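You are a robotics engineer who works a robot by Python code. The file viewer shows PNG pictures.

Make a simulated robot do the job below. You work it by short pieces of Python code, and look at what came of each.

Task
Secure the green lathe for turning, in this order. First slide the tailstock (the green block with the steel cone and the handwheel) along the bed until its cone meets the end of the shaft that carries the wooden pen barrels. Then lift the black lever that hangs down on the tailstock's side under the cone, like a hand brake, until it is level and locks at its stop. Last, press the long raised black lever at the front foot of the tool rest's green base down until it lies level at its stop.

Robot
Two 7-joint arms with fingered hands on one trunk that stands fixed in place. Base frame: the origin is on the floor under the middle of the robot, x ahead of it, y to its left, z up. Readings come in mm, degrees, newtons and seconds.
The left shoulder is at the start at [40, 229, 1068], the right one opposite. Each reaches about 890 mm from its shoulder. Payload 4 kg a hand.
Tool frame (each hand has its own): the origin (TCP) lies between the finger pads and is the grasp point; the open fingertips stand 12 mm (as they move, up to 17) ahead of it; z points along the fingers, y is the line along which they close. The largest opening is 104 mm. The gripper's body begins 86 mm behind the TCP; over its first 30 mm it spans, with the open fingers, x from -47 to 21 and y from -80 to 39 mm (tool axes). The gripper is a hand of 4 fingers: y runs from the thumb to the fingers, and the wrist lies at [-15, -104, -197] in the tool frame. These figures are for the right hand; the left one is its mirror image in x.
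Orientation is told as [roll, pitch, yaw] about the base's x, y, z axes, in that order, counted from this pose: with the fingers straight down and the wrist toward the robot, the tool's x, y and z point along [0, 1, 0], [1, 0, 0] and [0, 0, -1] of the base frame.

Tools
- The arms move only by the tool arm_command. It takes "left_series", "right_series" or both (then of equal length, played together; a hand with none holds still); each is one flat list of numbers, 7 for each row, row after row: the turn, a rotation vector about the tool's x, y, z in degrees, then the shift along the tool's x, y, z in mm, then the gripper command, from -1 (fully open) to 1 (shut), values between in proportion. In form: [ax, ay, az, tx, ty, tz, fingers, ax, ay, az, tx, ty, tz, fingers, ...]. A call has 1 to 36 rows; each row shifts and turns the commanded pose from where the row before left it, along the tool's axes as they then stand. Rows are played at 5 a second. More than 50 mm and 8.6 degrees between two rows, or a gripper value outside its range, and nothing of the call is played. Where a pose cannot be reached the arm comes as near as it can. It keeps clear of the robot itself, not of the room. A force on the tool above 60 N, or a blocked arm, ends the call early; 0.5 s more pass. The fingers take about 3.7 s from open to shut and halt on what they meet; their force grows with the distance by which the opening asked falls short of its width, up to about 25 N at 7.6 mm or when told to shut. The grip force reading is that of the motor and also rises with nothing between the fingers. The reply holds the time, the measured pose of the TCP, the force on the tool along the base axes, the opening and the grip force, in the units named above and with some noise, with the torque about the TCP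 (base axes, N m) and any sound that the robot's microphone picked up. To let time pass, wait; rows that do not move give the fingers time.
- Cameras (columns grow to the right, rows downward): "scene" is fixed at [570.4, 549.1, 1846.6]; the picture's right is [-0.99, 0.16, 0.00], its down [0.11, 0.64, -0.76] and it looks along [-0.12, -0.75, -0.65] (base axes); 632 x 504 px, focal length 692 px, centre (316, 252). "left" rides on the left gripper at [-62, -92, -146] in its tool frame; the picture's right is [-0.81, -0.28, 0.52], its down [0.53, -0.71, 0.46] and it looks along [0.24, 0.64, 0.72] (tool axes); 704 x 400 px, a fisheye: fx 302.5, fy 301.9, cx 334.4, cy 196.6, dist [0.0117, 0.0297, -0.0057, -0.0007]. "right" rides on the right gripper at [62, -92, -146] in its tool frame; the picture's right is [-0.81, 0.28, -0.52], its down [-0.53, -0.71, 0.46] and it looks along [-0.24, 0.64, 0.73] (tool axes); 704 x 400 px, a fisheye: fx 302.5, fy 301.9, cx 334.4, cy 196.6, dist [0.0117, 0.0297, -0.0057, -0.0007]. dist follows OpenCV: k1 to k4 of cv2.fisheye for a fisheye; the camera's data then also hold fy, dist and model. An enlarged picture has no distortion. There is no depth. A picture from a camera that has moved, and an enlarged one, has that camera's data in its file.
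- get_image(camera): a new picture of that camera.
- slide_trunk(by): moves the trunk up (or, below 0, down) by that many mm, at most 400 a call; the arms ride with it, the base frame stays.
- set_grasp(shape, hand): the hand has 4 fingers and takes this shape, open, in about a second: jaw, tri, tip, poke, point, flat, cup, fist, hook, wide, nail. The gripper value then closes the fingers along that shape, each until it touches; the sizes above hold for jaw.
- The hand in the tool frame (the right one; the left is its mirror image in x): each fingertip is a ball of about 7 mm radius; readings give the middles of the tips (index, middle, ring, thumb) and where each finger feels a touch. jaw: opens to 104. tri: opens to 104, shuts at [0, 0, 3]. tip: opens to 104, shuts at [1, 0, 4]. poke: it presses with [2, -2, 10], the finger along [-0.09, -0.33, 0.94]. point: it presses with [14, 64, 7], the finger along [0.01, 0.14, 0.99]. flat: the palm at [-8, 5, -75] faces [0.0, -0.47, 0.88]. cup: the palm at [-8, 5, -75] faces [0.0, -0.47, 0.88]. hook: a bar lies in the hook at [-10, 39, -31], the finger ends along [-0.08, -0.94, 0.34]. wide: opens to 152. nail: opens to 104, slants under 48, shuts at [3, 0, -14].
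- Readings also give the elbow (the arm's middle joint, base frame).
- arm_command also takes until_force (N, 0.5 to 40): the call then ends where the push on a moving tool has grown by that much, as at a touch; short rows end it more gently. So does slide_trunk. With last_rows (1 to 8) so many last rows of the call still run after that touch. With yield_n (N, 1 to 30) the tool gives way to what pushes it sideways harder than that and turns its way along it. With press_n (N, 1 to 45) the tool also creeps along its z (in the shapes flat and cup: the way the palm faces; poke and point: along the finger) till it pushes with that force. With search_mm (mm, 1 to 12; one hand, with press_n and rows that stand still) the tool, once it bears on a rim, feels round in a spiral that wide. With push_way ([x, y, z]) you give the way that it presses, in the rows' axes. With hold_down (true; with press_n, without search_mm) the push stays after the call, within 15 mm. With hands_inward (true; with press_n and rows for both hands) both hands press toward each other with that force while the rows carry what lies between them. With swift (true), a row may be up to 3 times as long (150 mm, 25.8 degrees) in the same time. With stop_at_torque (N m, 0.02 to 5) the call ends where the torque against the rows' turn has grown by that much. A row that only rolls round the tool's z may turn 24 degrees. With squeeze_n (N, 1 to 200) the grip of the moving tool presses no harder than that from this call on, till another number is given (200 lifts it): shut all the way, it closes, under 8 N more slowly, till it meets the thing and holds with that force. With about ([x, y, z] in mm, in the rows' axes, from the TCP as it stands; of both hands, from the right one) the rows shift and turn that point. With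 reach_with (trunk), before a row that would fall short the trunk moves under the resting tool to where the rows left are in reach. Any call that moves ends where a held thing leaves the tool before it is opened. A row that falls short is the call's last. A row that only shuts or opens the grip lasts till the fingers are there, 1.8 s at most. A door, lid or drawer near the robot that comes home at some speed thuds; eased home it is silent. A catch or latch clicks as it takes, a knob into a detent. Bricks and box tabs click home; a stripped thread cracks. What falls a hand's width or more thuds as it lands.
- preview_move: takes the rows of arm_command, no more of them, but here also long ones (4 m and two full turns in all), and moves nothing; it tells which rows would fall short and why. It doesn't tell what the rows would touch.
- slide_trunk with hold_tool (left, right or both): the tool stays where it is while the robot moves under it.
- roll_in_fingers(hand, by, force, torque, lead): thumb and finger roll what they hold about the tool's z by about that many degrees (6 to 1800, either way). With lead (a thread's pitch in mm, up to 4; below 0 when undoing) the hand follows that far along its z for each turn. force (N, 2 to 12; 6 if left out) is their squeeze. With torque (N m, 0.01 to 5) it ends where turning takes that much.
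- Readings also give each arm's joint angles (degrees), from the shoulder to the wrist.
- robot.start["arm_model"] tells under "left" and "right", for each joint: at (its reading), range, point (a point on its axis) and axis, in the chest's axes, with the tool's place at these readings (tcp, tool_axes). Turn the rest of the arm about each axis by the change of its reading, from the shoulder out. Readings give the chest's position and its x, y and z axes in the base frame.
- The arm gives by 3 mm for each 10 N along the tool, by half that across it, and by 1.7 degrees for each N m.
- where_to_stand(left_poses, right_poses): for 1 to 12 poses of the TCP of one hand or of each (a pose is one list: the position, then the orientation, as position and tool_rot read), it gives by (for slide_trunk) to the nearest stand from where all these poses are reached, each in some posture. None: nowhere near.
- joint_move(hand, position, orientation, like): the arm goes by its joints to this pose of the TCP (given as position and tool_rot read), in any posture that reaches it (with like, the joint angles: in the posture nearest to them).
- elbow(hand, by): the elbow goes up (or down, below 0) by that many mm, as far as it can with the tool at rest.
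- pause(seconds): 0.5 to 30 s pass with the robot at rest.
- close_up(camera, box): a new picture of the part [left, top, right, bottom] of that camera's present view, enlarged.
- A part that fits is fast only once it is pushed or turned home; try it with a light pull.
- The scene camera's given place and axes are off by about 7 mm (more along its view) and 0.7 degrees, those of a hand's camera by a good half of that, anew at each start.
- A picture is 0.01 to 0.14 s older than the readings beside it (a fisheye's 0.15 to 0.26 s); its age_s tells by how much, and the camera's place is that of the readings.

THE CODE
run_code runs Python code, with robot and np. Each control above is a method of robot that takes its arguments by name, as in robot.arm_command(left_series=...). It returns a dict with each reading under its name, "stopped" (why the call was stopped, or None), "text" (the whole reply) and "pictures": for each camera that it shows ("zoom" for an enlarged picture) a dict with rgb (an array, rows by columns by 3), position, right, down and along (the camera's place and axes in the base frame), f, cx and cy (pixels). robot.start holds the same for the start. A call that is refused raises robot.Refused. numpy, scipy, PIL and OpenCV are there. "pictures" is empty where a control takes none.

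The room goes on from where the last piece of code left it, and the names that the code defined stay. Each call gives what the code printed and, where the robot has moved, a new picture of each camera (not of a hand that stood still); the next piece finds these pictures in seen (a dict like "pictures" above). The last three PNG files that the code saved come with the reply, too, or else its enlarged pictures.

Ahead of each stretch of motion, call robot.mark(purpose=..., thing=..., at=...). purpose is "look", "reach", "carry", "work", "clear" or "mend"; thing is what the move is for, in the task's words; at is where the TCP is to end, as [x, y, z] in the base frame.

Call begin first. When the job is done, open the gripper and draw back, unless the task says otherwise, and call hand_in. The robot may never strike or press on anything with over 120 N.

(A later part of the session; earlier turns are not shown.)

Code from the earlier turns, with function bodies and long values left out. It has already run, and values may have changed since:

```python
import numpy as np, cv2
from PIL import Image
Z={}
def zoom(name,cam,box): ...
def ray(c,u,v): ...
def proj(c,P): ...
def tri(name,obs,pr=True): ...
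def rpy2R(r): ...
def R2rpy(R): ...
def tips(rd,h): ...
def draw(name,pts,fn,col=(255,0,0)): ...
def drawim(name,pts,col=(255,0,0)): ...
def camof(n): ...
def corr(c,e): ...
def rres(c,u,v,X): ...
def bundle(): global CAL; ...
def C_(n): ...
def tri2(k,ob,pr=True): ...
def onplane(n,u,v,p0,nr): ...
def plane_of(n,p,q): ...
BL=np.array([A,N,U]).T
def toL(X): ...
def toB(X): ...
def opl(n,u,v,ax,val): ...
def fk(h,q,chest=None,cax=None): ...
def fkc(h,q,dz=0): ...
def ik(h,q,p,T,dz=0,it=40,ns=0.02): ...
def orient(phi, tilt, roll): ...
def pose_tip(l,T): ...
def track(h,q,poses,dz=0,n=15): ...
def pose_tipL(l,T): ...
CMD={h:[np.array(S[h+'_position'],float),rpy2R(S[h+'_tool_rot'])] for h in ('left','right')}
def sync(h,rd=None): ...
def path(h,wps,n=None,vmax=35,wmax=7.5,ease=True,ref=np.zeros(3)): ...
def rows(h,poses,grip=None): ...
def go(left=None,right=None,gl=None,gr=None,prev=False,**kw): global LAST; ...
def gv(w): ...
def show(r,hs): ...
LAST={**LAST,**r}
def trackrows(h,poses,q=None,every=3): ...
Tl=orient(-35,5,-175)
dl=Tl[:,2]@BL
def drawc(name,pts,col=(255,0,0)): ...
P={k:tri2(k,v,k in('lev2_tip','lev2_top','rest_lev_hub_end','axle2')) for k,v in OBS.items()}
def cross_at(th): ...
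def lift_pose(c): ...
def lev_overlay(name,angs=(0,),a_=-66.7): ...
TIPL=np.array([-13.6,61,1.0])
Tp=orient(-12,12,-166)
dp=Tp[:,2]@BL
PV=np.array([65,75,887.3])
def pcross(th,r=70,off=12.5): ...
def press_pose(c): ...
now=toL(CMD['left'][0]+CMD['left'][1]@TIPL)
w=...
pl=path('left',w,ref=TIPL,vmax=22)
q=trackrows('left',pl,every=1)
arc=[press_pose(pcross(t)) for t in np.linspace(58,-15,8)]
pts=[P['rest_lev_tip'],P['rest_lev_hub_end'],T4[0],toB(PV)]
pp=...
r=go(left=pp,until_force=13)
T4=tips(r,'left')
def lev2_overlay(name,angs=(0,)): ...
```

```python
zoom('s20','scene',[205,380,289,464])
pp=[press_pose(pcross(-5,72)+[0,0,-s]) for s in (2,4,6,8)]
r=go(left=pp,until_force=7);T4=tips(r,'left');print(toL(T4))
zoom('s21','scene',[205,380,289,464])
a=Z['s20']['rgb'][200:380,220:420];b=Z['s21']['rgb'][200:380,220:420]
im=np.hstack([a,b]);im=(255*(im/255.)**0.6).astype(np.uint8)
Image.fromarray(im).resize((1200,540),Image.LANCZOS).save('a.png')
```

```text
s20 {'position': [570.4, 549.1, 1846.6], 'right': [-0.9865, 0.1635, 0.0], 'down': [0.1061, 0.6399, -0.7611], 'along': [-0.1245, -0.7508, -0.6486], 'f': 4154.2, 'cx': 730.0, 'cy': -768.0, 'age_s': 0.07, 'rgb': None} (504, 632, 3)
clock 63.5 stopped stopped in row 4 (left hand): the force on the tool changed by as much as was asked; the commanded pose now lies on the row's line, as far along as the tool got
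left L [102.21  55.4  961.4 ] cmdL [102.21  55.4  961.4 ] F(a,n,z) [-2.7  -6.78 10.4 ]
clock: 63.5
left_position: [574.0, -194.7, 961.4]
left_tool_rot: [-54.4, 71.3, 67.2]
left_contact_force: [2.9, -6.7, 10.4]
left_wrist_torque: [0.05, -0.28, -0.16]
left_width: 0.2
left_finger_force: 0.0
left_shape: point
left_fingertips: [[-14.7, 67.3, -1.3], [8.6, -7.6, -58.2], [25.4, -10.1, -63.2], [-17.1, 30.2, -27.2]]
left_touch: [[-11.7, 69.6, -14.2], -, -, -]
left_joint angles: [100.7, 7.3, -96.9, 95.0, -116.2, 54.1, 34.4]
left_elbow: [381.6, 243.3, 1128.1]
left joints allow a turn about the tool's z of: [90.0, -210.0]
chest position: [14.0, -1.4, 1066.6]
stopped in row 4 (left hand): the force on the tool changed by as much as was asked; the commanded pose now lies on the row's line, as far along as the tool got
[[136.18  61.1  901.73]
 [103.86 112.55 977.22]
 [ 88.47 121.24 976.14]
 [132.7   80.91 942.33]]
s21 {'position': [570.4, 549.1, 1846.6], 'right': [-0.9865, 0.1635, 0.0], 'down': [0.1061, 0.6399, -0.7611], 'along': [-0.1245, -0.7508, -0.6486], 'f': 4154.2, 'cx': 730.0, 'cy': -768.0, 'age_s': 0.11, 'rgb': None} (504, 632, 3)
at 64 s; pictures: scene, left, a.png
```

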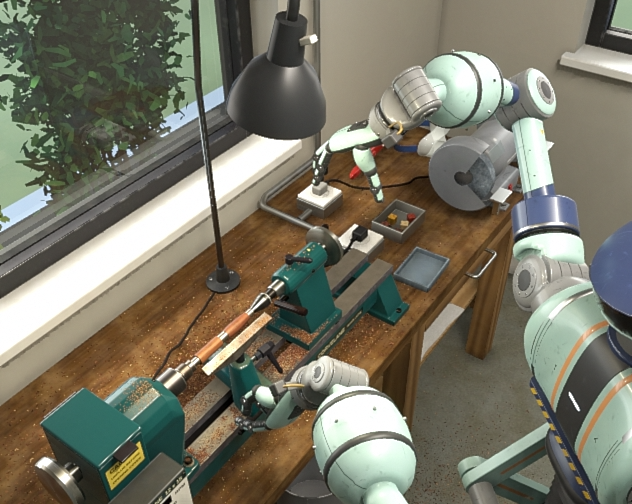

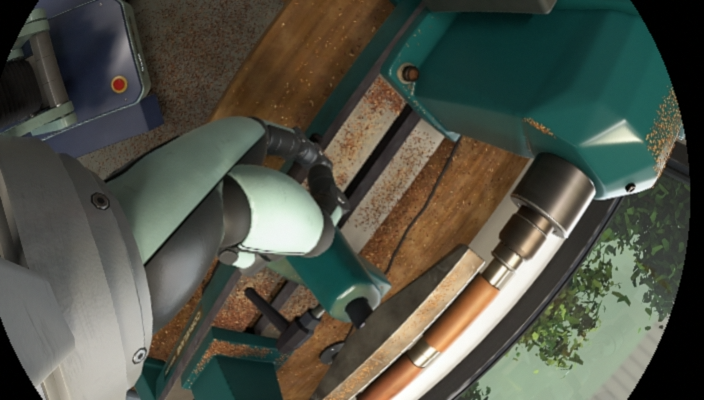

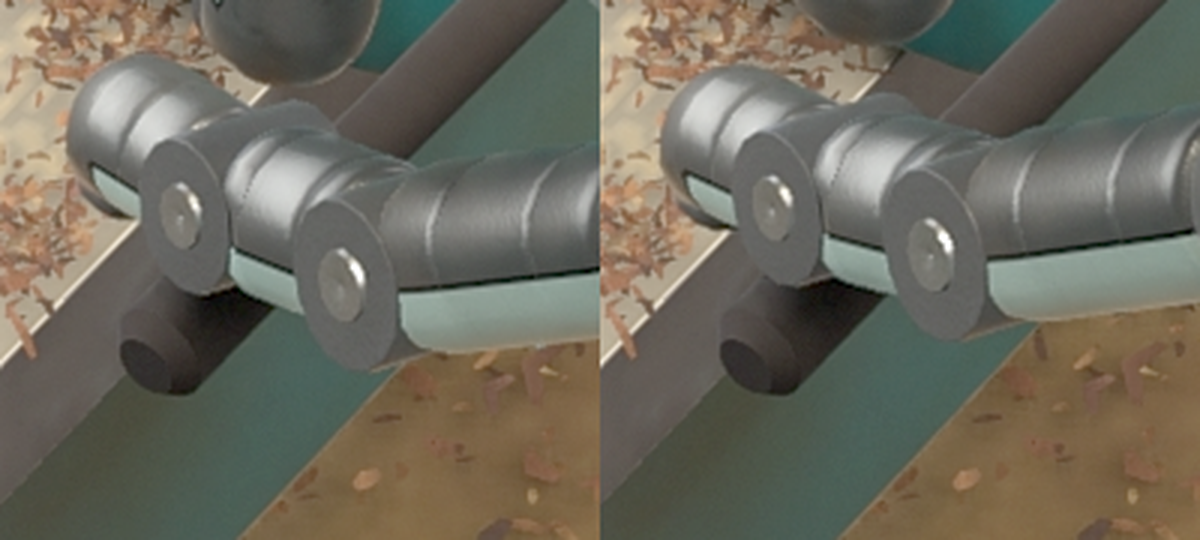

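```python
Tn=CMD['left'][1];now=toL(CMD['left'][0]+Tn@TIPL)
pl=path('left',[pose_tipL(now+[0,8,28],Tn),pose_tipL([140,165,1000],Tn)],ref=TIPL,vmax=25)
rr=go(left=pl,prev=True)
if 'every row is in reach' in rr['text']:
    robot.mark(purpose='clear',thing="long raised black lever at the tool rest's base",at=pl[-1][0].tolist())
    r=go(left=pl)
    if not r['stopped']:
        r=robot.set_grasp(shape='jaw',hand='left');LAST={**LAST,**r};show(r,['left','right'])
zoom('s22','scene',[215,235,365,445])
zoom('s23','scene',[235,260,319,344])
zoom('s24','scene',[205,380,289,464])
```

```text
every row is in reach
left fingertips at the last pose, as now bent (base frame): [[524.0, -84.0, 992.0], [466.0, -69.0, 1065.0], [449.0, -73.0, 1065.0], [508.0, -70.0, 1030.0]]
clock 69.2 stopped None
left L [ 114.7   163.71 1049.9 ] cmdL [ 109.4   162.   1054.42] F(a,n,z) [-0.07  0.21  0.1 ]
clock: 69.2
left_position: [506.1, -109.4, 1049.9]
left_tool_rot: [-50.8, 71.5, 70.8]
left_contact_force: [-0.2, 0.1, 0.1]
left_wrist_torque: [0.03, 0.01, 0.01]
left_width: 96.1
left_finger_force: 0.0
left_shape: point
left_fingertips: [[-14.2, 62.5, 0.5], [8.6, -7.6, -58.2], [25.4, -10.1, -63.2], [-17.1, 30.2, -27.2]]
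left_joint angles: [110.7, 22.2, -89.9, 115.4, -105.5, 62.6, 37.0]
left_elbow: [346.9, 329.3, 1182.3]
left joints allow a turn about the tool's z of: [90.0, -270.0]
chest position: [14.8, -0.0, 1066.5]
clock 70.5 stopped None
left L [ 114.7   163.57 1049.8 ] cmdL [ 109.4   162.   1054.42] F(a,n,z) [-0.57  0.14 -0.2 ]
right L [-204.55   44.48 1168.1 ] cmdL [-205.   45. 1170.] F(a,n,z) [-0.21 -0.07 -0.6 ]
clock: 70.5
left_position: [506.2, -109.5, 1049.8]
left_tool_rot: [-50.8, 71.4, 70.7]
left_contact_force: [-0.5, -0.3, -0.2]
left_wrist_torque: [0.03, 0.01, 0.0]
left_width: 99.1
left_finger_force: 0.0
left_shape: jaw
left_fingertips: [[-5.8, 58.9, 3.2], [10.9, 55.2, 4.4], [26.6, 50.3, 2.1], [-1.0, -56.1, 2.7]]
left_joint angles: [110.7, 22.1, -89.9, 115.4, -105.6, 62.6, 37.0]
left_elbow: [349.6, 328.2, 1185.5]
right_position: [365.2, -419.7, 1168.1]
right_tool_rot: [-0.3, 0.0, -38.0]
right_contact_force: [-0.1, -0.2, -0.6]
right_wrist_torque: [-0.03, 0.0, 0.01]
right_width: 96.7
right_finger_force: 0.0
right_shape: jaw
right_fingertips: [[6.1, 58.6, 2.6], [-11.3, 58.6, 4.0], [-28.1, 59.1, 0.0], [-0.5, -60.2, 2.5]]
right_joint angles: [19.6, 120.7, 20.3, 117.5, 101.6, -94.4, 66.5]
right_elbow: [6.2, -521.0, 1250.1]
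chest position: [14.8, 0.1, 1066.5]
s22 {'position': [570.4, 549.1, 1846.6], 'right': [-0.9865, 0.1635, 0.0], 'down': [0.1061, 0.6399, -0.7611], 'along': [-0.1245, -0.7508, -0.6486], 'f': 1661.7, 'cx': 378.4, 'cy': 40.8, 'age_s': 0.058, 'rgb': None} (504, 632, 3)
s23 {'position': [570.4, 549.1, 1846.6], 'right': [-0.9865, 0.1635, 0.0], 'down': [0.1061, 0.6399, -0.7611], 'along': [-0.1245, -0.7508, -0.6486], 'f': 4154.2, 'cx': 550.0, 'cy': -48.0, 'age_s': 0.064, 'rgb': None} (504, 632, 3)
s24 {'position': [570.4, 549.1, 1846.6], 'right': [-0.9865, 0.1635, 0.0], 'down': [0.1061, 0.6399, -0.7611], 'along': [-0.1245, -0.7508, -0.6486], 'f': 4154.2, 'cx': 730.0, 'cy': -768.0, 'age_s': 0.06, 'rgb': None} (504, 632, 3)
at 72 s; pictures: scene, left, 094_zoom.png, 095_zoom.png, 096_zoom.png
```

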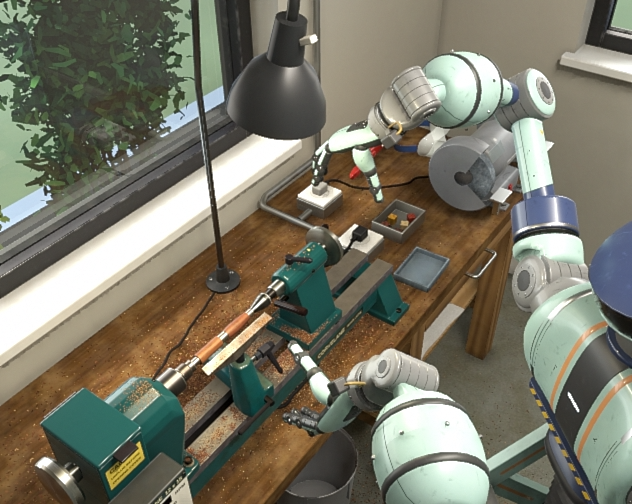

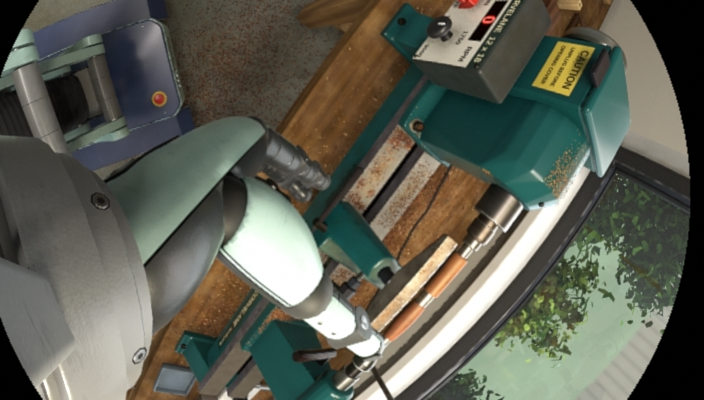

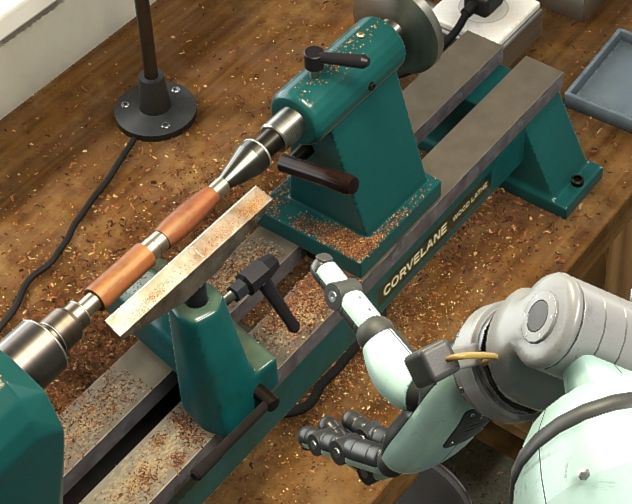

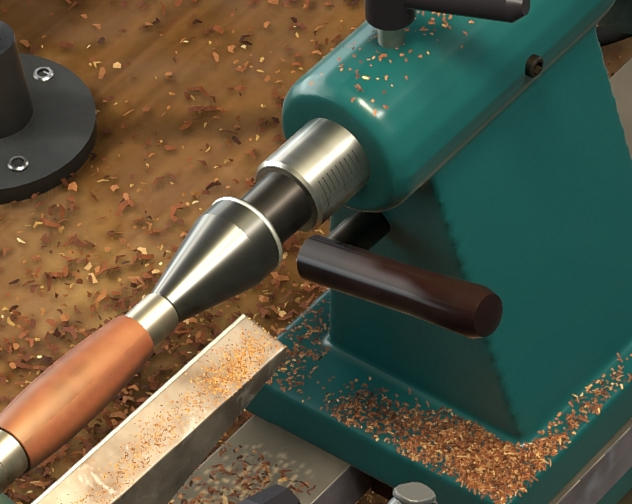

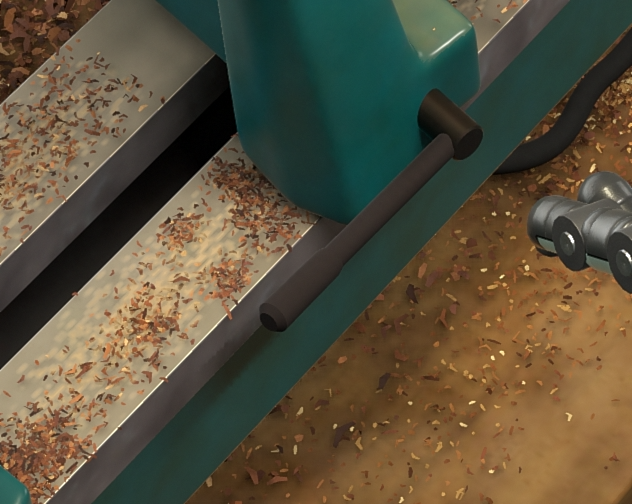

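```python
def shift(a,b):
    g=lambda x:cv2.cvtColor(np.ascontiguousarray(x),cv2.COLOR_RGB2GRAY).astype(np.float32)
    return cv2.phaseCorrelate(g(a),g(b))
print('cone shift px',shift(Z['s12']['rgb'][90:270,230:430],Z['s23']['rgb'][120:300,170:370]))
p,q=opl('s23',488,314,0,-66.7),opl('s23',305,257,0,-66.7);print('tail lever',np.degrees(np.arctan2(p[2]-q[2],p[1]-q[1])))
zoom('r16','right',[35,135,105,225])
zoom('r17','right',[115,120,175,180])
p,q=opl('s24',269,322,1,75),opl('s24',447,144,1,75);print('rest lever',np.degrees(np.arctan2(p[2]-q[2],p[0]-q[0])))
```

```text
cone shift px ((1.012047923443177, -1.3365051959663106), 0.6909386358261108)
tail lever 12.593367986376439
r16 {'position': [332.2, -311.6, 1315.9], 'right': [-0.2799, -0.8059, 0.5216], 'down': [-0.8913, 0.0163, -0.453], 'along': [0.3566, -0.5918, -0.723], 'f': 1334.2, 'cx': 1941.4, 'cy': 461.0, 'age_s': 0.19, 'rgb': None} (704, 704, 3)
r17 {'position': [332.2, -311.6, 1315.9], 'right': [-0.2799, -0.8059, 0.5217], 'down': [-0.8913, 0.0163, -0.453], 'along': [0.3566, -0.5918, -0.723], 'f': 2251.0, 'cx': 2006.3, 'cy': 770.7, 'age_s': 0.186, 'rgb': None} (704, 704, 3)
rest lever 3.295249942799824
at 75 s; pictures: 098_zoom.png, 099_zoom.png
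```

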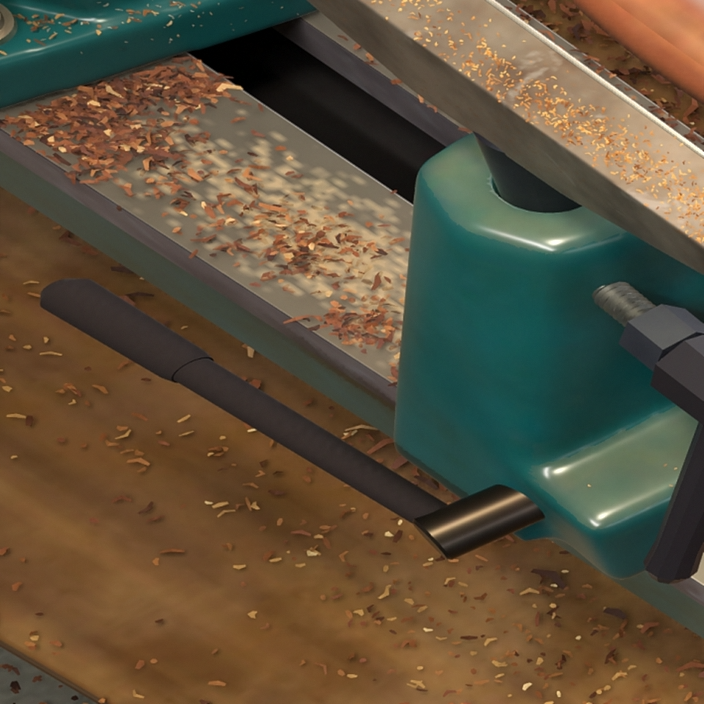

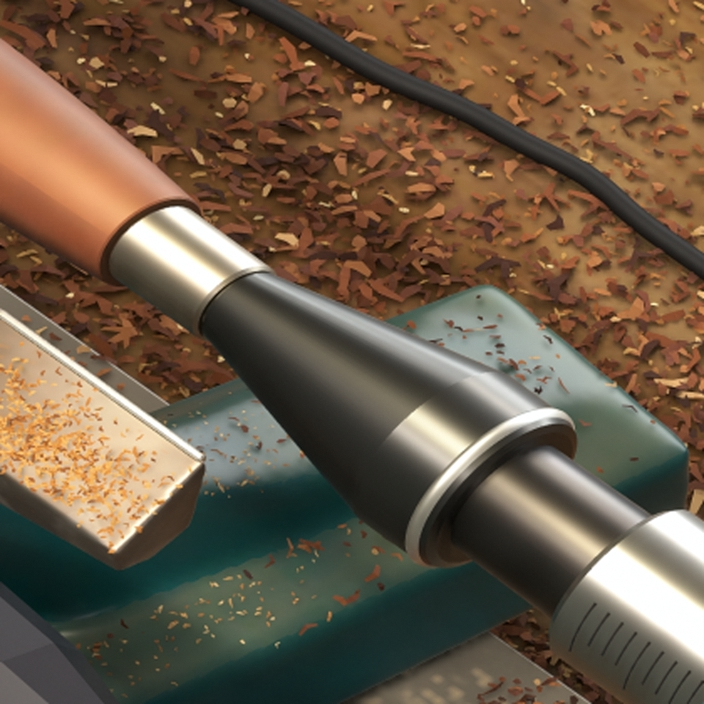

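Request:
hand_in()

```text
Handed in.
```

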